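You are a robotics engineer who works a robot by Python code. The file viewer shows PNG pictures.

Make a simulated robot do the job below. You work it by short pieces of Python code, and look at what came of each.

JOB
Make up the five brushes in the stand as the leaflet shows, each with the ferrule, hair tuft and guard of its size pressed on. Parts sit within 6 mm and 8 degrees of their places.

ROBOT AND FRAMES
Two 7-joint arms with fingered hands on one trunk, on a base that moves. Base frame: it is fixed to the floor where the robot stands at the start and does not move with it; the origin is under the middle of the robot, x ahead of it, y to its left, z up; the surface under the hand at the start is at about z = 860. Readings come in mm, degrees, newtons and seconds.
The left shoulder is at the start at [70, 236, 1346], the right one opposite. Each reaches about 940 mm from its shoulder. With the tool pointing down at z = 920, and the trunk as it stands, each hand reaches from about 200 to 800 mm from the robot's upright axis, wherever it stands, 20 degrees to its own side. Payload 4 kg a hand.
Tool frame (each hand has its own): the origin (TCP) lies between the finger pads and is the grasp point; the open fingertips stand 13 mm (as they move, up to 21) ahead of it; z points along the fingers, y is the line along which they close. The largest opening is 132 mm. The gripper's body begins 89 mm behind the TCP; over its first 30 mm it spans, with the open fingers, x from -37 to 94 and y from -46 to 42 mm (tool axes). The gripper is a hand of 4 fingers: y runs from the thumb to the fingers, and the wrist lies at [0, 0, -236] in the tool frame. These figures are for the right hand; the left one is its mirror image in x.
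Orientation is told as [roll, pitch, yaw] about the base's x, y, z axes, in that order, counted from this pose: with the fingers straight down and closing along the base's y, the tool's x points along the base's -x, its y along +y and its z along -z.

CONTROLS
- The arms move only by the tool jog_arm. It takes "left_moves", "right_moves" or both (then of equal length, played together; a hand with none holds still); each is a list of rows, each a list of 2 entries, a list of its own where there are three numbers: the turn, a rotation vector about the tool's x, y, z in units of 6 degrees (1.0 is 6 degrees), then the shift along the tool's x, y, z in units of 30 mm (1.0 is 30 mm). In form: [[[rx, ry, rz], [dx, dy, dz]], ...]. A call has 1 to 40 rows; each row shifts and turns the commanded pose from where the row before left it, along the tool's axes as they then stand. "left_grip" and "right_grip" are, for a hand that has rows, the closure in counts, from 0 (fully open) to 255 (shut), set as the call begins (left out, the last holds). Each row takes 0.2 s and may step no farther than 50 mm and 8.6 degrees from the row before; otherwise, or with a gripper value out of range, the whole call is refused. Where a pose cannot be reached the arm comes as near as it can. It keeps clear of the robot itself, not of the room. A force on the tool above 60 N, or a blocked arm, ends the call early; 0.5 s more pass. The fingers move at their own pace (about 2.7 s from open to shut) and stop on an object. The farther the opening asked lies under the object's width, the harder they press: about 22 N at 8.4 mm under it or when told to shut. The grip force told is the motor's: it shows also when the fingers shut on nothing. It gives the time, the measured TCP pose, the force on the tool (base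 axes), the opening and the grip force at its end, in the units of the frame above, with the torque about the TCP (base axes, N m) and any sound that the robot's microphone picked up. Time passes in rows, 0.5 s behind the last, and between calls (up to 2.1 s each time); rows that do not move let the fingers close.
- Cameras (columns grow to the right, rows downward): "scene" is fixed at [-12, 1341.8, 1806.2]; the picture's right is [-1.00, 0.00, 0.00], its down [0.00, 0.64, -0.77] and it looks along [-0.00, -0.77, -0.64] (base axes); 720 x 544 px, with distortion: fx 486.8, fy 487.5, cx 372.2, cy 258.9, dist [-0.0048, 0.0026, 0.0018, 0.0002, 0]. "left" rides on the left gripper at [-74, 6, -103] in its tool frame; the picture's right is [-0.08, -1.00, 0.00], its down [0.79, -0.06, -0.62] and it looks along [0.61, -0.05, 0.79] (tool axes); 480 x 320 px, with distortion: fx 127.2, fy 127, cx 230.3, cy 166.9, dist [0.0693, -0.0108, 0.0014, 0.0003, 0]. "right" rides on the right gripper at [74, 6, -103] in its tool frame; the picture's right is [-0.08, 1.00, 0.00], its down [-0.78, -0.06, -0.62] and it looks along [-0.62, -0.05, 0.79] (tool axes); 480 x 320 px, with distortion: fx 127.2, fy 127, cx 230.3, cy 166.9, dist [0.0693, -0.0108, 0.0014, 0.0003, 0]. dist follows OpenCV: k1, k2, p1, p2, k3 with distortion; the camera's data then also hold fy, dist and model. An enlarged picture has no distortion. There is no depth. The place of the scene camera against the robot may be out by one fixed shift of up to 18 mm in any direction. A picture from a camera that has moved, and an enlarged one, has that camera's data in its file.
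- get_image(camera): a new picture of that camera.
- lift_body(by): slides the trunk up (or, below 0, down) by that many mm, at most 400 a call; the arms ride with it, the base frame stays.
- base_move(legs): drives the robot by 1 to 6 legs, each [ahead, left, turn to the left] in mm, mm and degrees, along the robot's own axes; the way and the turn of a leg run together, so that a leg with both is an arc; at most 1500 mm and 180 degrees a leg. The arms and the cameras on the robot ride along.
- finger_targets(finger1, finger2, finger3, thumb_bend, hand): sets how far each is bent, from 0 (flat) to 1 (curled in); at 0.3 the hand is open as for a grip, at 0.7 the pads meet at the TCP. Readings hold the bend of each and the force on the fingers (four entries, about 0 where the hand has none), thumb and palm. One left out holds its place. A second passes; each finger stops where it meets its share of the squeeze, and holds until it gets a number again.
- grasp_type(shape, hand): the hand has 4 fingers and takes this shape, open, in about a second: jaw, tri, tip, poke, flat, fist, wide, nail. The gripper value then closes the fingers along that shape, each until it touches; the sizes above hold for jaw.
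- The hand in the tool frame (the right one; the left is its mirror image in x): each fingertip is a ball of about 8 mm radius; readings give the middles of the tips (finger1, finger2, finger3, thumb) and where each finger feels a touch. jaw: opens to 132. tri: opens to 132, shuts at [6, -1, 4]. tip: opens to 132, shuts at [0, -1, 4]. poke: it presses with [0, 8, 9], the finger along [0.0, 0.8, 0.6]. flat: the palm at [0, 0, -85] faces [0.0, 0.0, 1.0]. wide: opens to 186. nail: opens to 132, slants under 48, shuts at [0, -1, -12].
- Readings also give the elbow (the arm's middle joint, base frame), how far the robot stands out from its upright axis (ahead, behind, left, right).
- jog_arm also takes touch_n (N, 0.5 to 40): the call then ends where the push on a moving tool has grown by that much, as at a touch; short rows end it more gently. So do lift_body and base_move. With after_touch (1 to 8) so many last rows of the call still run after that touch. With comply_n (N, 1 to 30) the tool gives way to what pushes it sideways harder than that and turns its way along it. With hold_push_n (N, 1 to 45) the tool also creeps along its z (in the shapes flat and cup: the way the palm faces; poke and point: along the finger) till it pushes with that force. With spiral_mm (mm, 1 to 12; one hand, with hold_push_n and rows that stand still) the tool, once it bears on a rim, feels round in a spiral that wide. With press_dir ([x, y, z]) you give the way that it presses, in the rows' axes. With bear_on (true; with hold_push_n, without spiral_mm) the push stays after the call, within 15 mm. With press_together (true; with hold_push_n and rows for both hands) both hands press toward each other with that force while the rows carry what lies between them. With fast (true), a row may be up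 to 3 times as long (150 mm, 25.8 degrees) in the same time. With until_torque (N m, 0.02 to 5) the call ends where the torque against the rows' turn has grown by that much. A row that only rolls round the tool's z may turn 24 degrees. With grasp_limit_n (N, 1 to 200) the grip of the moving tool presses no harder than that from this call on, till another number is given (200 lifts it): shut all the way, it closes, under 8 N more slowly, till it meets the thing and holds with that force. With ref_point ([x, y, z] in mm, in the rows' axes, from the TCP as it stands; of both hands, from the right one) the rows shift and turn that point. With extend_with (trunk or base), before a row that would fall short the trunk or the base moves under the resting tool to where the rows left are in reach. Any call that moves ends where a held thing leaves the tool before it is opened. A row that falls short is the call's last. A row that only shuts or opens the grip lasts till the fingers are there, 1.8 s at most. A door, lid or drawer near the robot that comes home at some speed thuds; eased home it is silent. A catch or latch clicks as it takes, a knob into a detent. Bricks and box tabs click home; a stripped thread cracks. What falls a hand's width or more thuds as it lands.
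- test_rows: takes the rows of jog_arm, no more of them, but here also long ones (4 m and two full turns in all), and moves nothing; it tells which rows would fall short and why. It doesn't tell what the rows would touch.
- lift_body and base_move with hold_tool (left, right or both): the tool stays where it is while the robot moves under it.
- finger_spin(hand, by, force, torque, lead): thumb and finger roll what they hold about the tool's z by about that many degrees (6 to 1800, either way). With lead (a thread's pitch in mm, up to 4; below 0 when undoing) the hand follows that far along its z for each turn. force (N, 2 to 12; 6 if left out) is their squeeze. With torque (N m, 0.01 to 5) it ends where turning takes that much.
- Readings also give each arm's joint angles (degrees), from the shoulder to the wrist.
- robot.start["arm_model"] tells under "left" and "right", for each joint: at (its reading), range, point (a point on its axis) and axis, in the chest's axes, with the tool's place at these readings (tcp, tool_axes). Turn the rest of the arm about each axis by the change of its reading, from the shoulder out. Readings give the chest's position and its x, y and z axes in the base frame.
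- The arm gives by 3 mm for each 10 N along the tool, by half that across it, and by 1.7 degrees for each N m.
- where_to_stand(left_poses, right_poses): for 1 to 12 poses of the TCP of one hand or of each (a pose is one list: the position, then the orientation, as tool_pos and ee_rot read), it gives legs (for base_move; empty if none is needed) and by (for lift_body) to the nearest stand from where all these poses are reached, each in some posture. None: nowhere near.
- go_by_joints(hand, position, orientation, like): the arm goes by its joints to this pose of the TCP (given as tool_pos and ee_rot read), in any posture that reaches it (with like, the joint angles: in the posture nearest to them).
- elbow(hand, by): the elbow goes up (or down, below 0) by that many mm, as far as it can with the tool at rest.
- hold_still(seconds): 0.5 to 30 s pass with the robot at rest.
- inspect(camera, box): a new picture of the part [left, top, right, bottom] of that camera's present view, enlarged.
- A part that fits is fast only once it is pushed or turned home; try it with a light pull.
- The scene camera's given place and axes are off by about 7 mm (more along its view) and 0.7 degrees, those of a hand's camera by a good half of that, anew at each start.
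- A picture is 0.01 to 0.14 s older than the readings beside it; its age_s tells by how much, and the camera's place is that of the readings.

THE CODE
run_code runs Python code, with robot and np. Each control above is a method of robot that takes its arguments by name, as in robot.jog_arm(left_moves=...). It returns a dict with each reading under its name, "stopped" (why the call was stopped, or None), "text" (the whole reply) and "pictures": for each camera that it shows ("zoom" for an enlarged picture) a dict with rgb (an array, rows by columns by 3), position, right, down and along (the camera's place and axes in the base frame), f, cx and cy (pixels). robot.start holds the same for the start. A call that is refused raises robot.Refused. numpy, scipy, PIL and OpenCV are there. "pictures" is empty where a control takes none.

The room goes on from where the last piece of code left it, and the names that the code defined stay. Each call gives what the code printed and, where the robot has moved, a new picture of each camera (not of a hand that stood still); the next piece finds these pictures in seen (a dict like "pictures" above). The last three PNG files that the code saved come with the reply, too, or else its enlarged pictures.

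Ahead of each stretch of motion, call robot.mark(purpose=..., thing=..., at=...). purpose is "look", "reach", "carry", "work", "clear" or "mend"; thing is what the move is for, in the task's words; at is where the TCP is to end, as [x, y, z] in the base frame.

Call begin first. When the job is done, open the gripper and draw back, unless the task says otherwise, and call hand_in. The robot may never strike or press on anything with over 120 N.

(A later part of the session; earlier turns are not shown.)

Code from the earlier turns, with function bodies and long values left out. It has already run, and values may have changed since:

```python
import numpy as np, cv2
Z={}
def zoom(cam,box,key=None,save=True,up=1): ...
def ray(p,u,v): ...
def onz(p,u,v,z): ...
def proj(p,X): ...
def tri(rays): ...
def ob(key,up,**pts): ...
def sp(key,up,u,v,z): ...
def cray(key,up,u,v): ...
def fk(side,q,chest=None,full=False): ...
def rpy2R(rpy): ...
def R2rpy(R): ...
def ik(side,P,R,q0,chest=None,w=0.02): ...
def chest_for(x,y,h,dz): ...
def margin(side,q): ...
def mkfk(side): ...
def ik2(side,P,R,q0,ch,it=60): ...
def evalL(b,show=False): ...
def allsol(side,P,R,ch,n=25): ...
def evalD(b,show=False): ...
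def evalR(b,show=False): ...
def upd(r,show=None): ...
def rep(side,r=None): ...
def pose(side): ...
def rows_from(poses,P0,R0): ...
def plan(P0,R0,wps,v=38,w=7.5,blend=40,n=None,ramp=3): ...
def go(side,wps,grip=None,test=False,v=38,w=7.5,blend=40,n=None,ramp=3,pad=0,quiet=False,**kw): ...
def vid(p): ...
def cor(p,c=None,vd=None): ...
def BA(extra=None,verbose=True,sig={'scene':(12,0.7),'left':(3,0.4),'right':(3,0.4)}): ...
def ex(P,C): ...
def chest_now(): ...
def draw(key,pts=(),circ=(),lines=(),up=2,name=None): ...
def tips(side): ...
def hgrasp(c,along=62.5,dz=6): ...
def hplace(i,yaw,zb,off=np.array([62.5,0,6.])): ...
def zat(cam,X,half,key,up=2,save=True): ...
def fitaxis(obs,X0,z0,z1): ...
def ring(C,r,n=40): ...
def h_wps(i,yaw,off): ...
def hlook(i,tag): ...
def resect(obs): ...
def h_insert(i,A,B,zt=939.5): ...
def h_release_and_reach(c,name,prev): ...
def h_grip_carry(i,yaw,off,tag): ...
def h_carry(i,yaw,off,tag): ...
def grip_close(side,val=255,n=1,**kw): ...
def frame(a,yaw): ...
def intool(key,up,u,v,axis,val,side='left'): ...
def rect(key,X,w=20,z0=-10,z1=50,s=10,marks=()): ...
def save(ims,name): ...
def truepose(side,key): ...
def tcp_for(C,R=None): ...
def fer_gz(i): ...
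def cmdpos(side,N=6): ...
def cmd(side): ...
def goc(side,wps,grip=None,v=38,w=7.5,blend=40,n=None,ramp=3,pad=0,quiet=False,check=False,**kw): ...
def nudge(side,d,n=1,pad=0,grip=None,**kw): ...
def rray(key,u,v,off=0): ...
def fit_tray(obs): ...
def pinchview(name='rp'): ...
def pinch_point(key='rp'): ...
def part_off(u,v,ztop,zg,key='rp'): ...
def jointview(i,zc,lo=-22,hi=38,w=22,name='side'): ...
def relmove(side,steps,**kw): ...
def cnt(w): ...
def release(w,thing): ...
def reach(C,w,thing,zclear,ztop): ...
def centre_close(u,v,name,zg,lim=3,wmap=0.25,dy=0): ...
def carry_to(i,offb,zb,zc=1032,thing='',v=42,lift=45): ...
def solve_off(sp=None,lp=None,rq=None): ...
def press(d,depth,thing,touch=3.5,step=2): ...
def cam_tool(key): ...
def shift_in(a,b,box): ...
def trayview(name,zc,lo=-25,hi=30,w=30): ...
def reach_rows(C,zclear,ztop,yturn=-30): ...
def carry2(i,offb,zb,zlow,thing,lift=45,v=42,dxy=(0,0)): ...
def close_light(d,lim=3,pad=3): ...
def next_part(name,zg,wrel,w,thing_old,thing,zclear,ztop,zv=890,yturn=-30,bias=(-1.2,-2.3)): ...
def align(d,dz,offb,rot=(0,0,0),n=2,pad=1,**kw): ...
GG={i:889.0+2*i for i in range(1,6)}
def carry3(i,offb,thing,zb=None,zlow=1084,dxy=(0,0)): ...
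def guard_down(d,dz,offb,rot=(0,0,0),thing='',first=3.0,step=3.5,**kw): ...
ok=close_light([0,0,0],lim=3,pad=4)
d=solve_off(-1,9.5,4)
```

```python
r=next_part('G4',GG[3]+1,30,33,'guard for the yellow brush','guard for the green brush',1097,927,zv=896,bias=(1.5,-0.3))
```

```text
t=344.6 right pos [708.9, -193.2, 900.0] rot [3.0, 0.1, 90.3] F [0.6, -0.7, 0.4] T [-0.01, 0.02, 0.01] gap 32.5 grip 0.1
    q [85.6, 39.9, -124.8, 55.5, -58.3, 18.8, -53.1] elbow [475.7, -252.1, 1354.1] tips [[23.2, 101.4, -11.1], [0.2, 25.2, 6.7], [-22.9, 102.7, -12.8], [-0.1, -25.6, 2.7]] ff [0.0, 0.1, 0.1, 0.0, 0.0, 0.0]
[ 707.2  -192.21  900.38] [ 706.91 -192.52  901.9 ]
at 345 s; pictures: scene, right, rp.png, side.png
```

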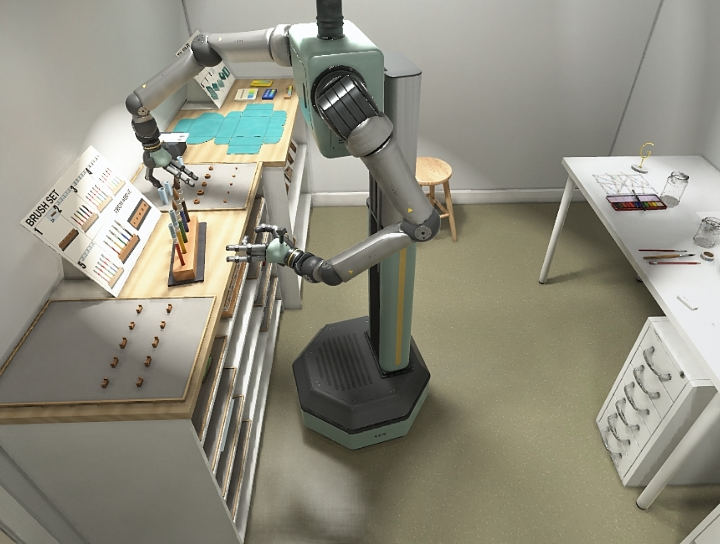

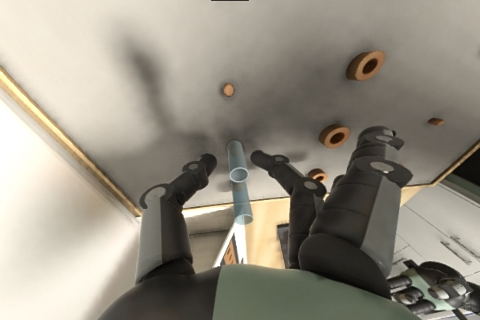

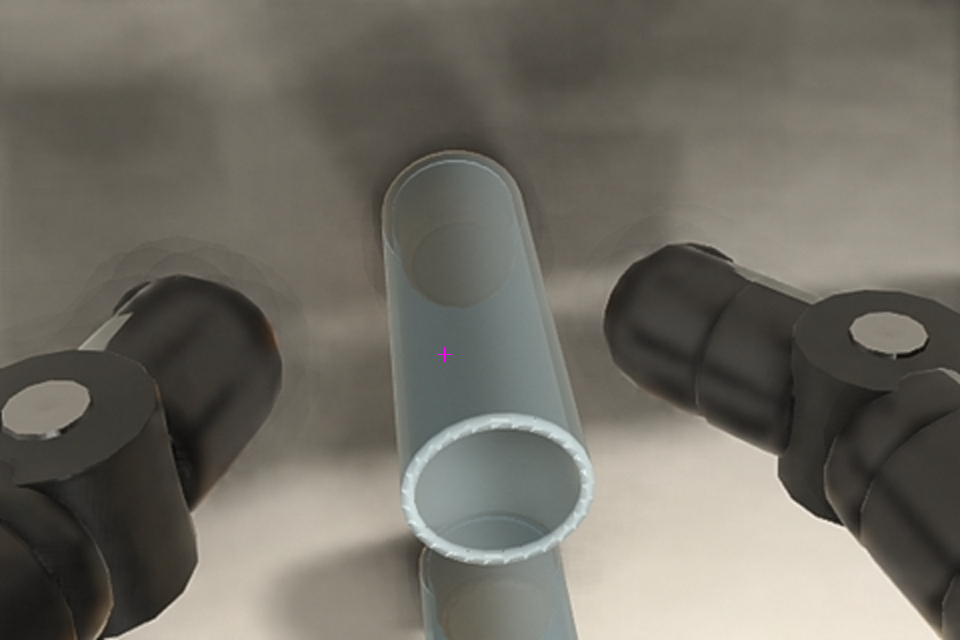

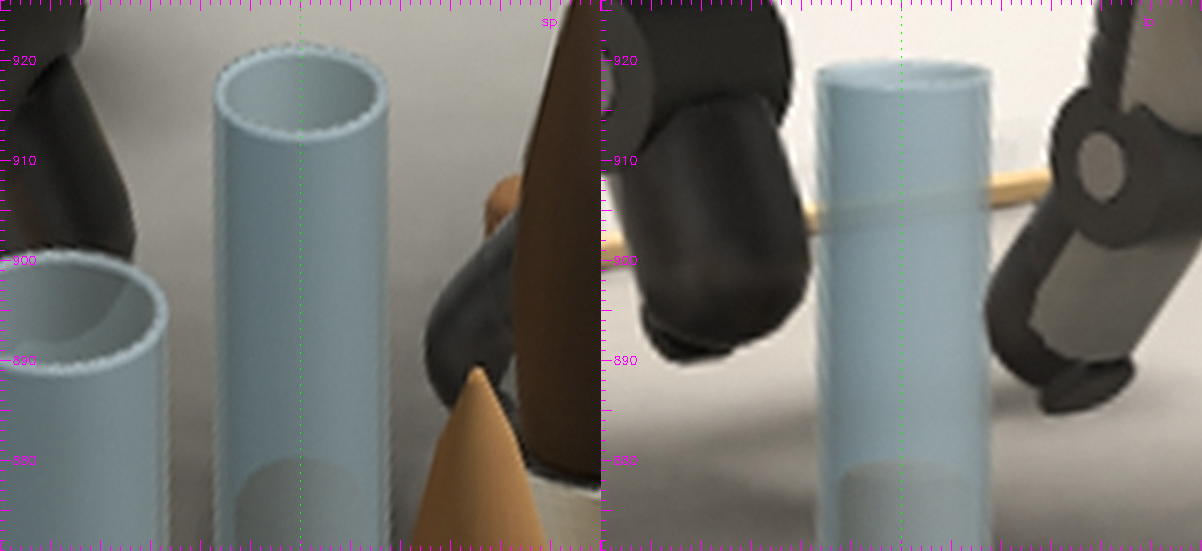

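```python
print(part_off(498,489,916.7,896))
r=nudge('right',[-3.2,1.6,0],n=1,pad=2,grip=cnt(24))
pinchview();trayview('G4',896);print(cmd('right')[0])
```

```text
offset [-3.41  1.85 -0.95] cmd-read [-1.99  0.68  1.9 ] | by map None
[-3.41  1.85 -0.95]
t=346.4 right pos [705.5, -191.1, 902.6] rot [3.0, 0.2, 90.2] F [0.6, 0.4, 0.4] T [-0.02, 0.02, -0.01] gap 24.8 grip 0.0
    q [85.9, 40.6, -124.4, 57.5, -58.5, 17.7, -52.3] elbow [477.8, -256.7, 1358.2] tips [[22.7, 99.4, -10.4], [-0.1, 19.9, 4.8], [-23.2, 101.8, -11.2], [-0.5, -22.7, 2.8]] ff [0.0, 0.1, 0.1, 0.0, 0.0, 0.0]
    touch None
[ 703.66 -191.37  901.53]
at 346 s; pictures: scene, right, rp.png, side.png
```

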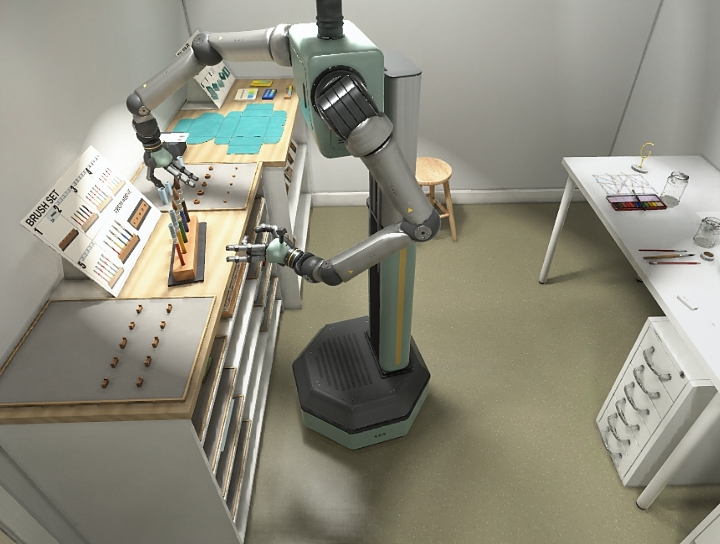

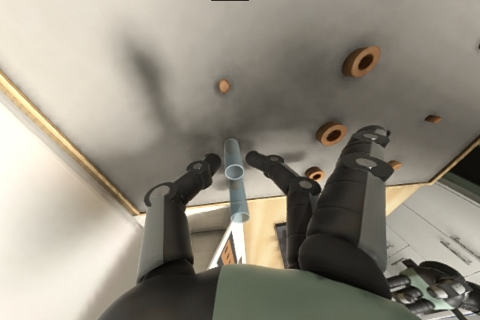

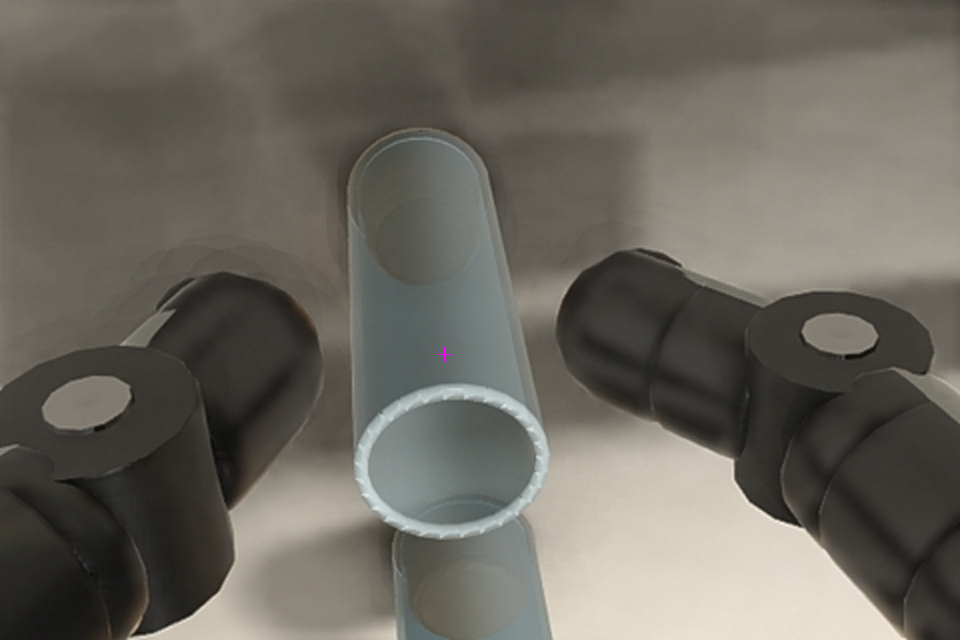

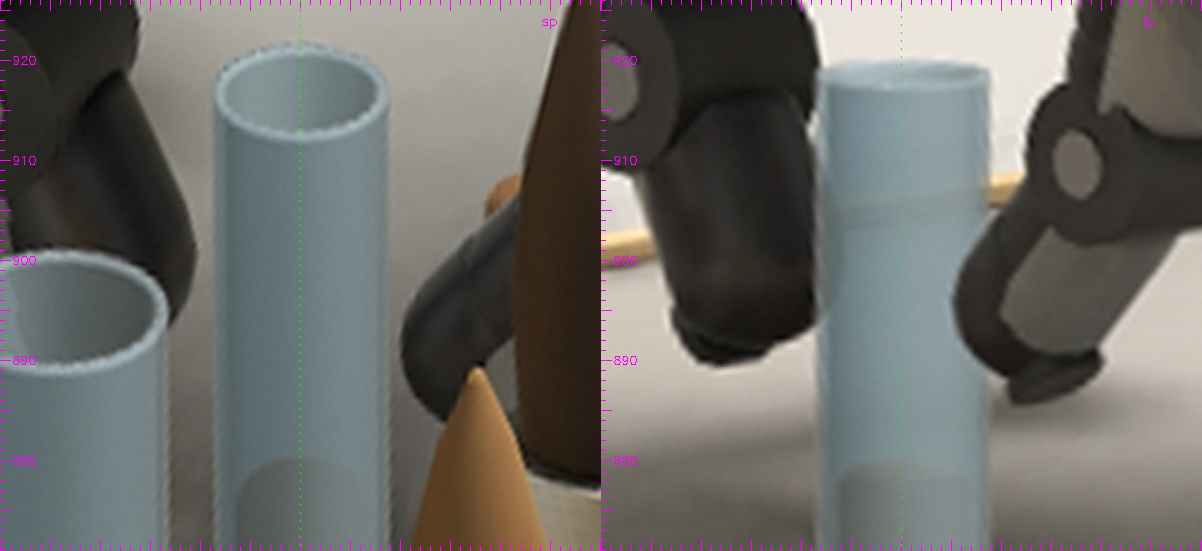

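```python
ok=close_light([0,-1.2,0],lim=3,pad=4)
if ok:
    r=carry3(3,np.array([0.8,0.0,-35.0]),'guard for the green brush',dxy=(0.5,-1.0))
    jointview(3,1054,lo=-36,hi=36)
```

```text
t=347.7 right pos [703.3, -192.5, 901.7] rot [3.0, 0.2, 90.2] F [0.2, -0.7, 1.3] T [0.02, -0.03, 0.04] gap 13.9 grip 2.9
    q [85.8, 40.8, -124.4, 57.4, -58.4, 17.8, -52.4] elbow [474.0, -259.8, 1356.8] tips [[23.1, 95.9, -6.5], [0.4, 14.0, 5.2], [-23.2, 96.6, -6.7], [0.4, -18.1, 4.2]] ff [0.1, 2.9, 0.0, 0.0, 3.0, 0.0]
    touch [None, [0.1, 8.1, 5.8], None, [-1.1, -10.0, 3.5]]
[None, [0.1, 8.1, 5.8], None, [-1.1, -10.0, 3.5]]
t=352.0 right pos [548.2, 143.6, 1096.2] rot [3.3, 0.1, 89.6] F [0.0, 0.9, -0.7] T [-0.01, 0.02, -0.01] gap 13.9 grip 3.2
    q [110.7, 17.2, -117.1, 94.9, -67.5, 21.0, 2.8] elbow [483.5, -121.0, 1499.3] tips [[22.8, 96.1, -5.9], [0.4, 14.0, 5.2], [-23.6, 90.9, -3.1], [0.4, -18.1, 4.2]] ff [0.0, 2.8, 0.0, 0.1, 2.8, 0.0]
T [ 544.62  143.32 1095.  ] touch [None, [-1.4, 7.6, 4.5], None, [-2.0, -9.8, 4.1]]
at 352 s; pictures: scene, right, rp.png, side.png
```

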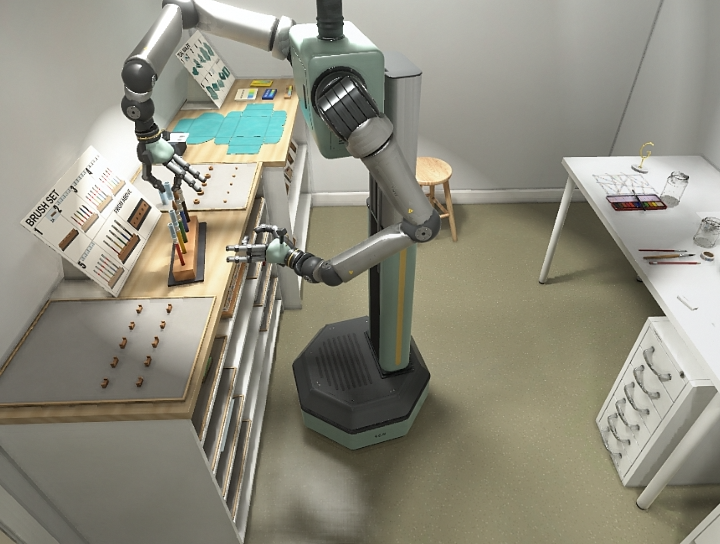

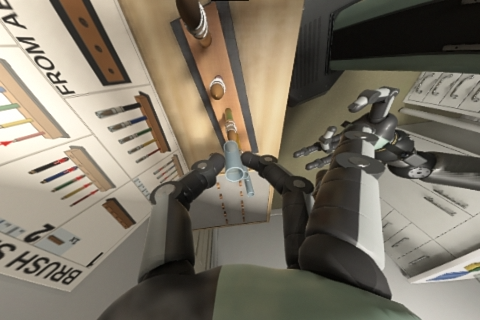

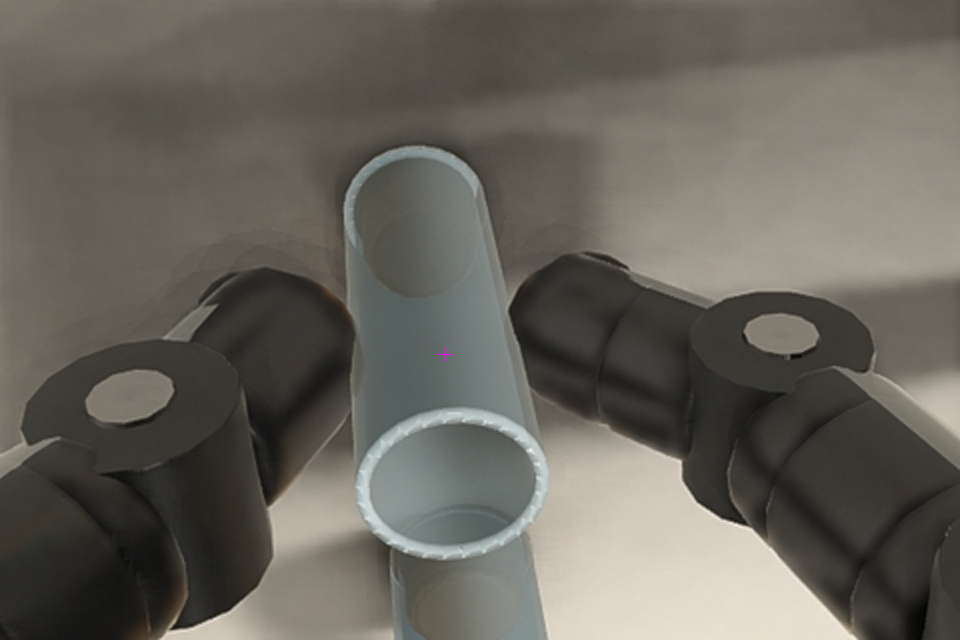

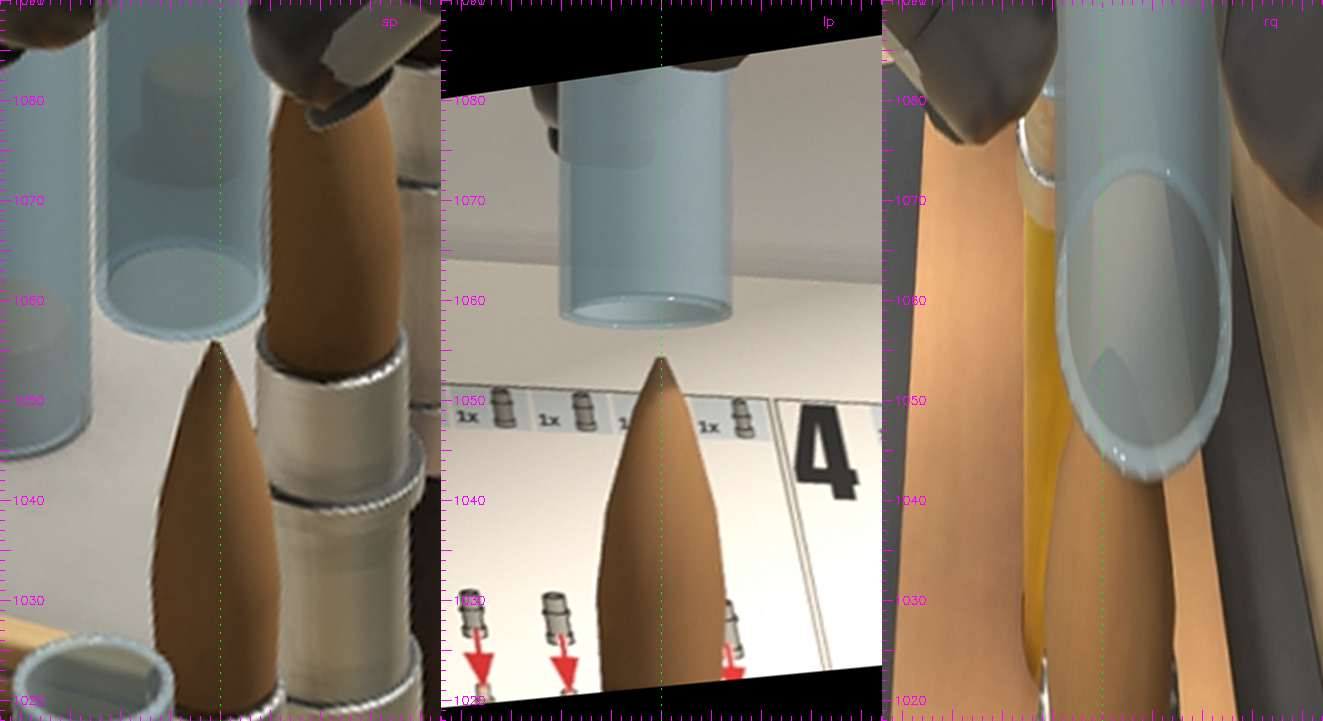

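```python
d=solve_off(-33,-15.5,33)
r=guard_down(d*0.9,-35.5,np.array([0,0,-35.]),thing='guard for the green brush',touch_n=2.5,step=4)
jointview(3,1024,lo=-25,hi=40)
```

```text
part off by [3.29 0.68] res [ 0.03 -0.01  0.03]
t=354.5 right pos [542.3, 145.5, 1060.5] rot [3.3, 0.1, 89.6] F [-0.2, 0.3, -0.4] T [0.01, 0.01, 0.02] gap 13.9 grip 2.8
    q [106.9, 16.8, -118.1, 94.8, -65.5, 17.4, 3.3] elbow [491.3, -116.1, 1477.9] tips [[22.8, 96.1, -5.9], [0.4, 14.0, 5.2], [-23.6, 90.9, -3.1], [0.4, -18.1, 4.2]] ff [0.0, 2.8, 0.1, 0.1, 2.8, 0.0]
    touch [None, [-1.2, 7.4, 5.1], None, [-2.1, -10.3, 4.5]] []
at 354 s; pictures: scene, right, side.png
```

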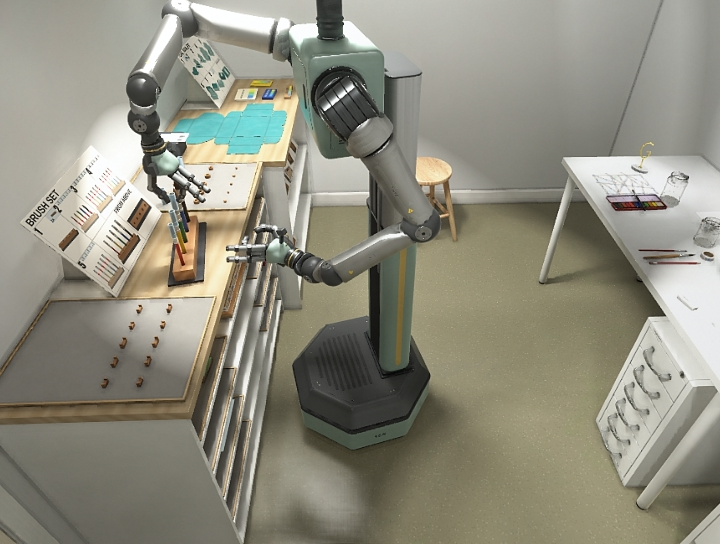

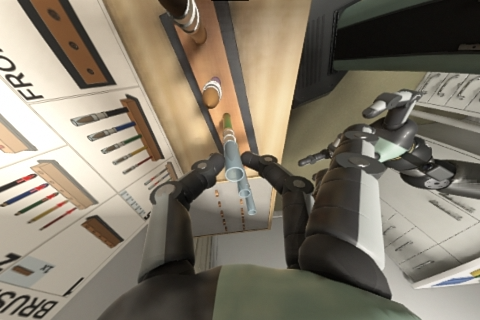

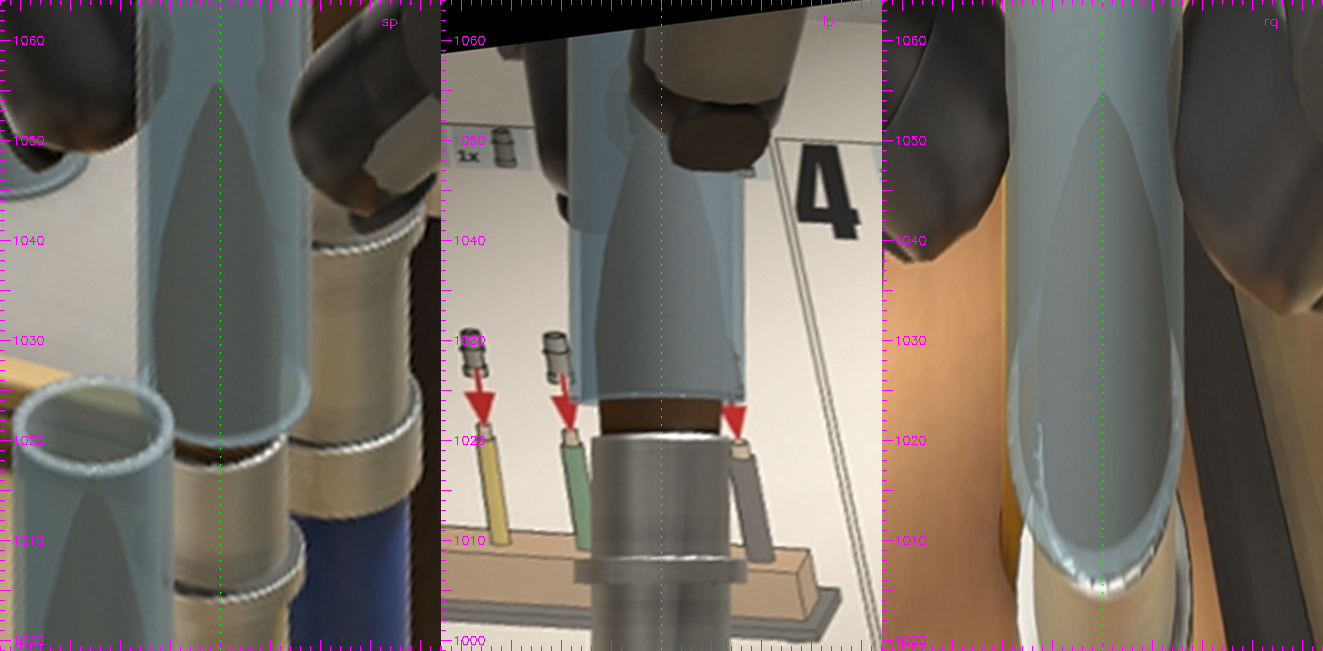

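```python
d=solve_off(6.5,-3.5,-9)
r=press(d*0.9+[0,0,-1.0],14,'guard for the green brush',touch=4.5,step=1.5);jointview(3,1024,lo=-25,hi=40)
```

```text
part off by [-0.95  0.62] res [-0.05  0.02 -0.04]
STOPPED: stopped in row 14 (right hand): the force on the tool changed by as much as was asked; the commanded pose now lies on the row's line, as far along as the tool got
t=357.8 right pos [545.0, 142.7, 1043.9] rot [3.3, 0.1, 89.6] F [-0.8, 0.5, 1.7] T [0.01, 0.02, -0.02] gap 14.0 grip 2.7
    q [105.2, 16.6, -118.8, 93.9, -64.6, 16.0, 2.7] elbow [489.4, -115.3, 1466.6] tips [[22.8, 96.1, -5.9], [0.4, 14.0, 5.2], [-23.6, 90.9, -3.1], [-0.1, -17.0, 4.5]] ff [0.0, 3.2, 0.1, 0.0, 3.2, 0.0]
    touch [None, [-1.0, 8.2, 5.5], None, [-2.5, -10.4, 3.5]] meanF None ['heard: snap']
[ 544.68  142.24 1043.03]
at 358 s; pictures: scene, right, side.png
```

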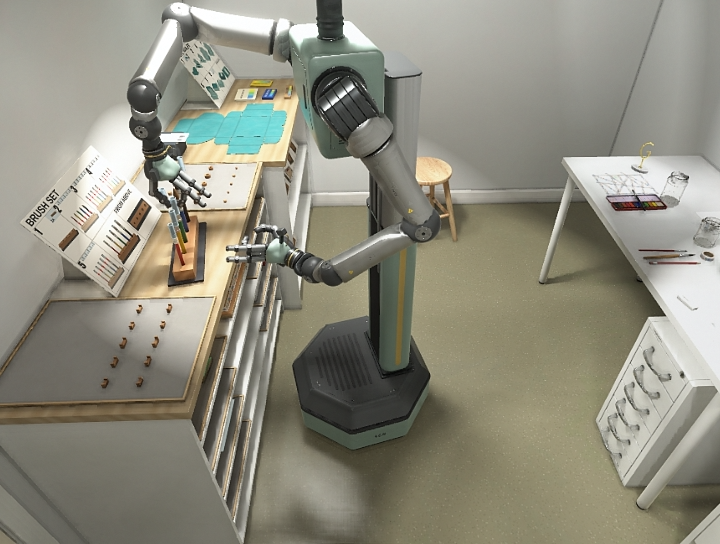

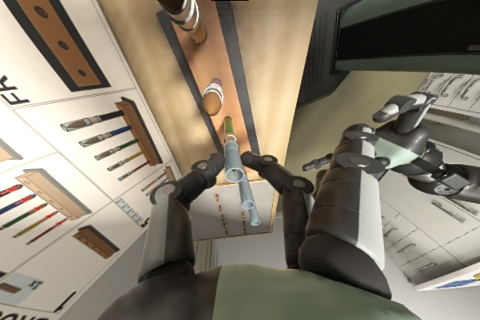

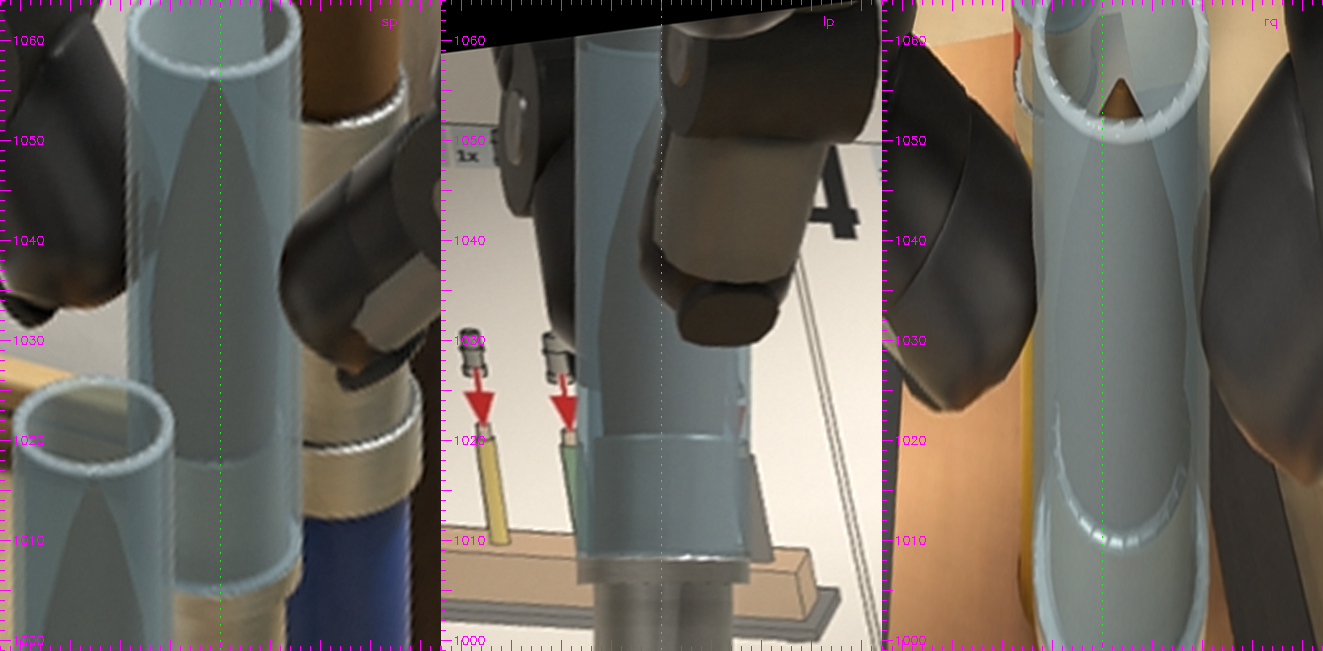

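```python
zoom('scene',[130,115,210,175],'bx',up=2)
print(Z['bx']['rgb'].shape)
p=cor(dict(robot.get_image(camera='scene')['pictures']['scene'],cam='scene'))
for uv in [(152,161),(176,160)]: print(onz(p,*uv,860))
```

```text
(546, 720, 3)
[ 863.37 -459.48  860.  ]
[ 767.88 -466.72  860.  ]
at 358 s; pictures: bx.png
```

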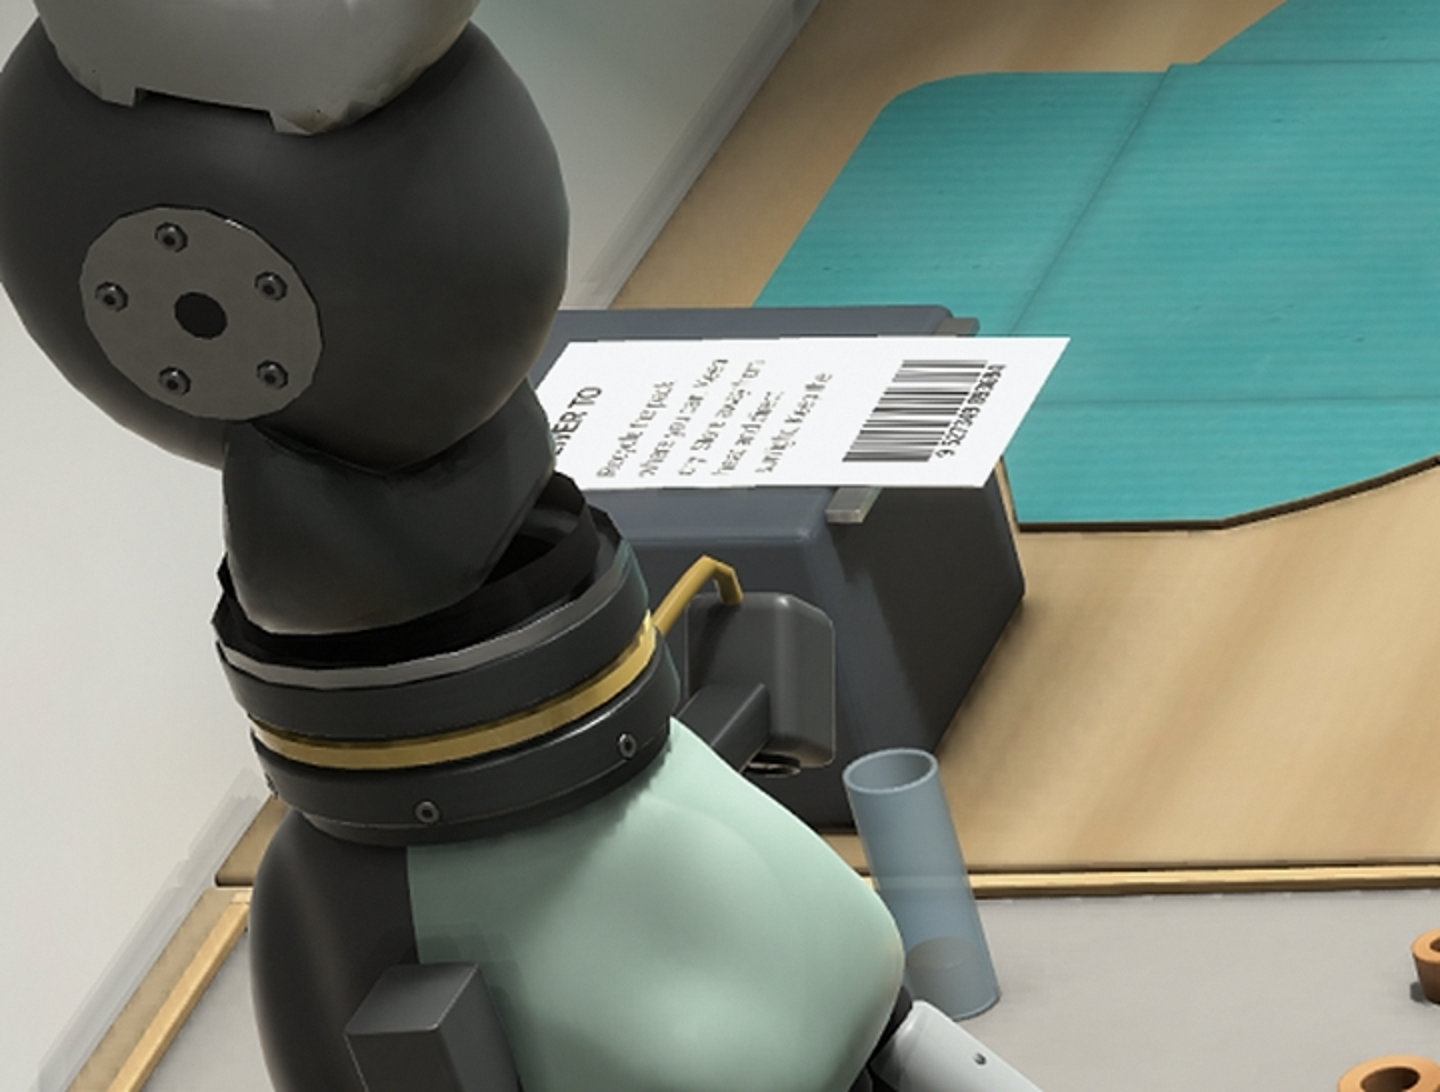

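```python
r=next_part('G1',GG[4]+1,32,35,'guard for the green brush','guard for the blue brush',1098,927,zv=898,bias=(0.8,0.0))
```

```text
t=364.7 right pos [713.6, -368.9, 902.2] rot [3.3, 0.0, 90.1] F [-0.2, -0.1, 0.4] T [0.03, 0.0, -0.04] gap 34.2 grip 0.1
    q [77.9, 42.0, -129.0, 26.5, -59.2, 36.2, -77.5] elbow [464.2, -270.4, 1315.2] tips [[23.2, 101.7, -12.0], [-0.7, 26.7, 5.6], [-23.0, 101.9, -12.6], [0.0, -27.7, 4.4]] ff [0.1, 0.1, 0.1, 0.1, 0.0, 0.1]
[ 711.57 -371.08  902.38] [ 713.48 -370.22  901.5 ]
at 365 s; pictures: scene, right, rp.png, side.png
```

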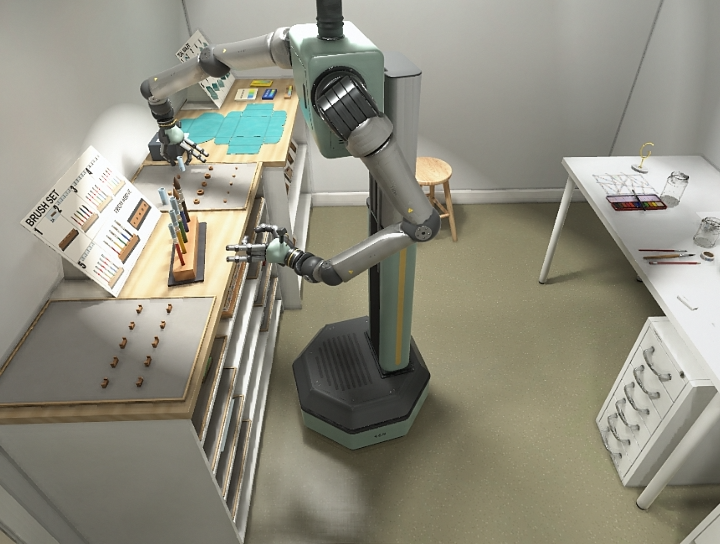

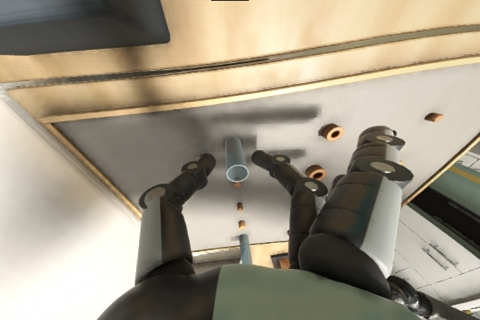

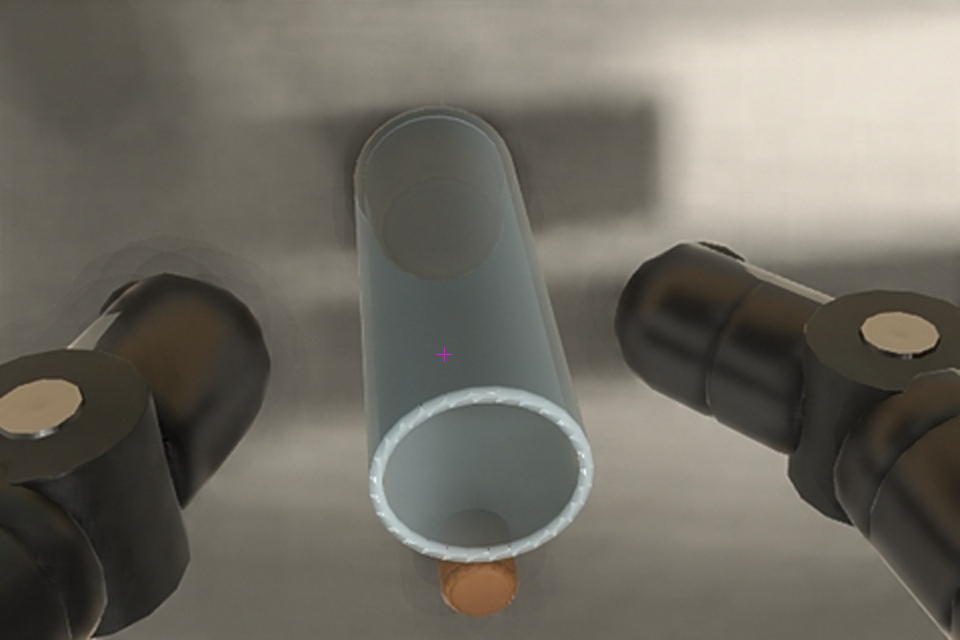

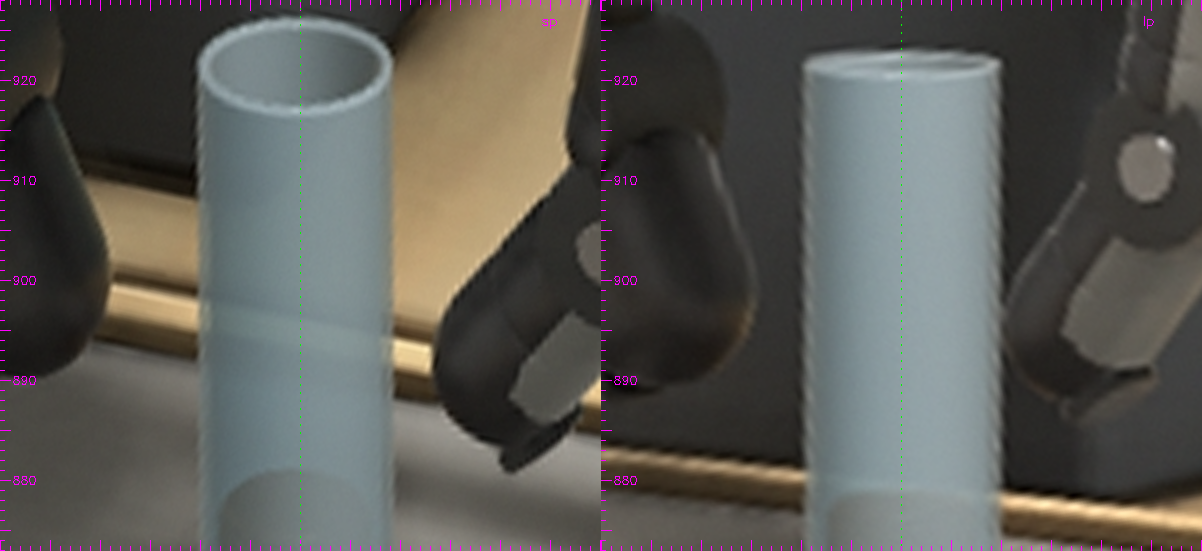

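```python
d=part_off(481,475,921.5,898)
r=nudge('right',[d[0],-3.0,1.2],n=1,pad=2,grip=cnt(26))
pinchview();trayview('G1',898);print(cmd('right')[0])
```

```text
offset [-1.53 -3.96  0.67] cmd-read [-0.12 -1.32 -0.7 ] | by map None
t=365.8 right pos [710.9, -373.1, 902.3] rot [3.3, 0.0, 90.1] F [0.0, -0.8, -0.5] T [-0.02, -0.04, 0.02] gap 26.2 grip 0.0
    q [78.0, 42.6, -128.8, 26.8, -59.3, 35.9, -77.9] elbow [462.1, -271.6, 1317.9] tips [[23.5, 100.6, -8.8], [0.5, 19.7, 4.5], [-22.6, 99.3, -9.5], [0.3, -23.0, 3.4]] ff [0.0, 0.0, 0.1, 0.0, 0.0, 0.0]
    touch None
[ 711.98 -372.68  902.7 ]
at 366 s; pictures: scene, right, rp.png, side.png
```

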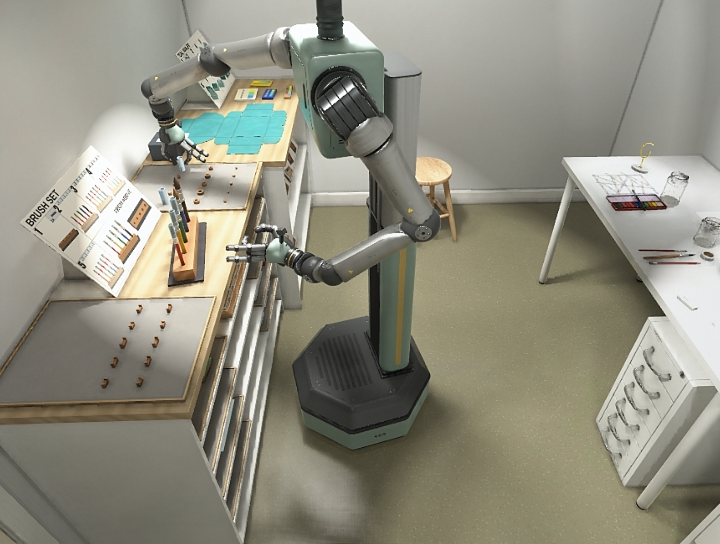

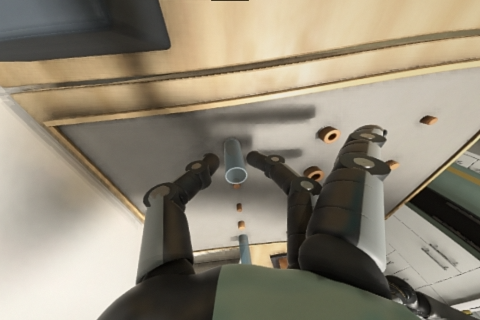

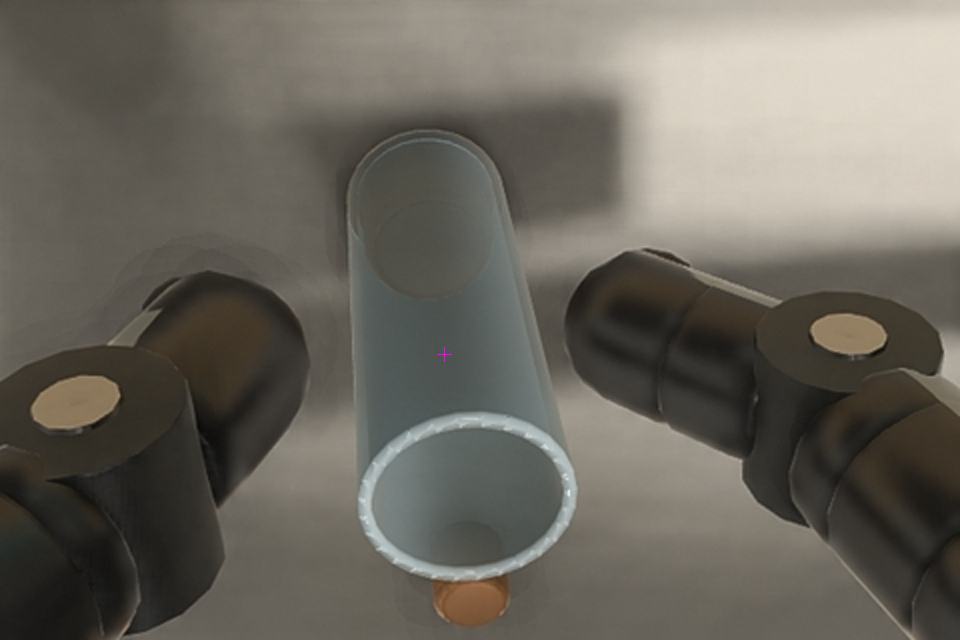

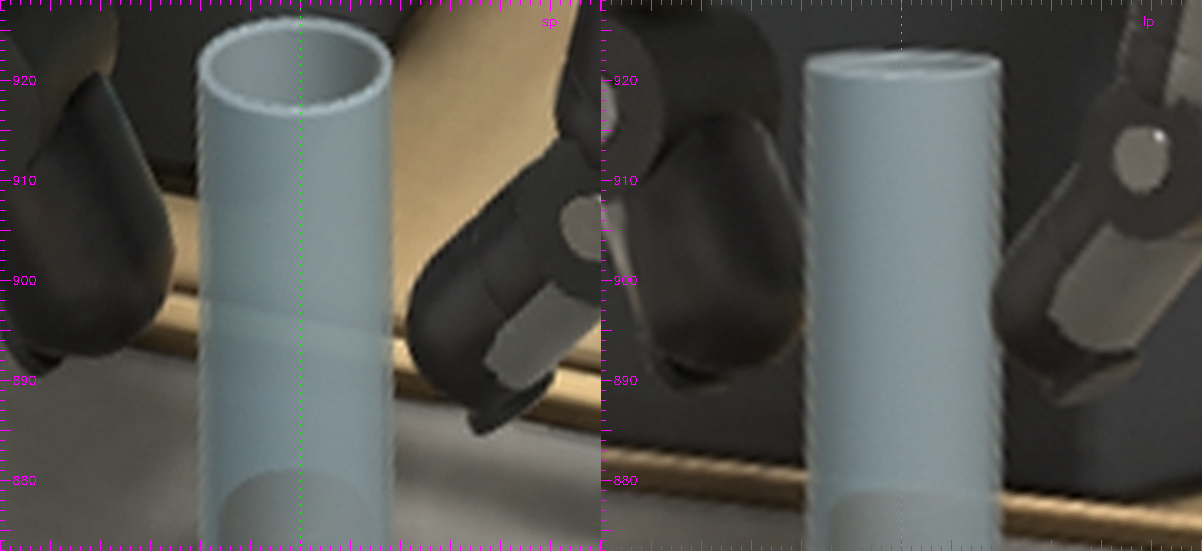

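```python
ok=close_light([-0.7,0,0],lim=3,pad=4)
if ok:
    r=carry3(4,np.array([0.8,0.5,-37.0]),'guard for the blue brush',dxy=(0.0,-1.0),zlow=1086)
    jointview(4,1061,lo=-38,hi=34)
```

```text
t=367.5 right pos [710.9, -373.1, 902.4] rot [3.3, 0.0, 90.1] F [0.1, 0.4, 0.3] T [-0.02, 0.02, -0.03] gap 14.7 grip 2.8
    q [78.0, 42.6, -128.8, 26.8, -59.3, 35.9, -77.9] elbow [462.1, -271.6, 1317.9] tips [[23.6, 96.3, -6.7], [0.8, 16.2, 4.7], [-22.7, 92.9, -4.4], [0.2, -18.7, 3.9]] ff [0.0, 3.5, 0.1, 0.0, 3.4, 0.0]
    touch [None, [-0.6, 10.1, 4.8], None, [-1.7, -10.4, 4.0]]
[None, [-0.6, 10.1, 4.8], None, [-1.7, -10.4, 4.0]]
t=372.2 right pos [554.4, 84.1, 1104.4] rot [3.3, 0.0, 90.1] F [1.0, 0.0, -0.2] T [0.0, 0.02, 0.02] gap 14.6 grip 3.2
    q [111.4, 26.8, -115.9, 101.0, -70.9, 18.8, -1.9] elbow [483.7, -178.2, 1498.3] tips [[22.6, 95.3, -5.8], [0.8, 16.2, 4.7], [-22.9, 92.1, -4.9], [0.2, -18.7, 3.9]] ff [0.1, 3.0, 0.0, 0.1, 3.0, 0.0]
T [ 556.18   88.69 1104.  ] touch [None, [-0.9, 10.5, 5.2], None, [-2.0, -11.2, 4.1]]
at 372 s; pictures: scene, right, rp.png, side.png
```

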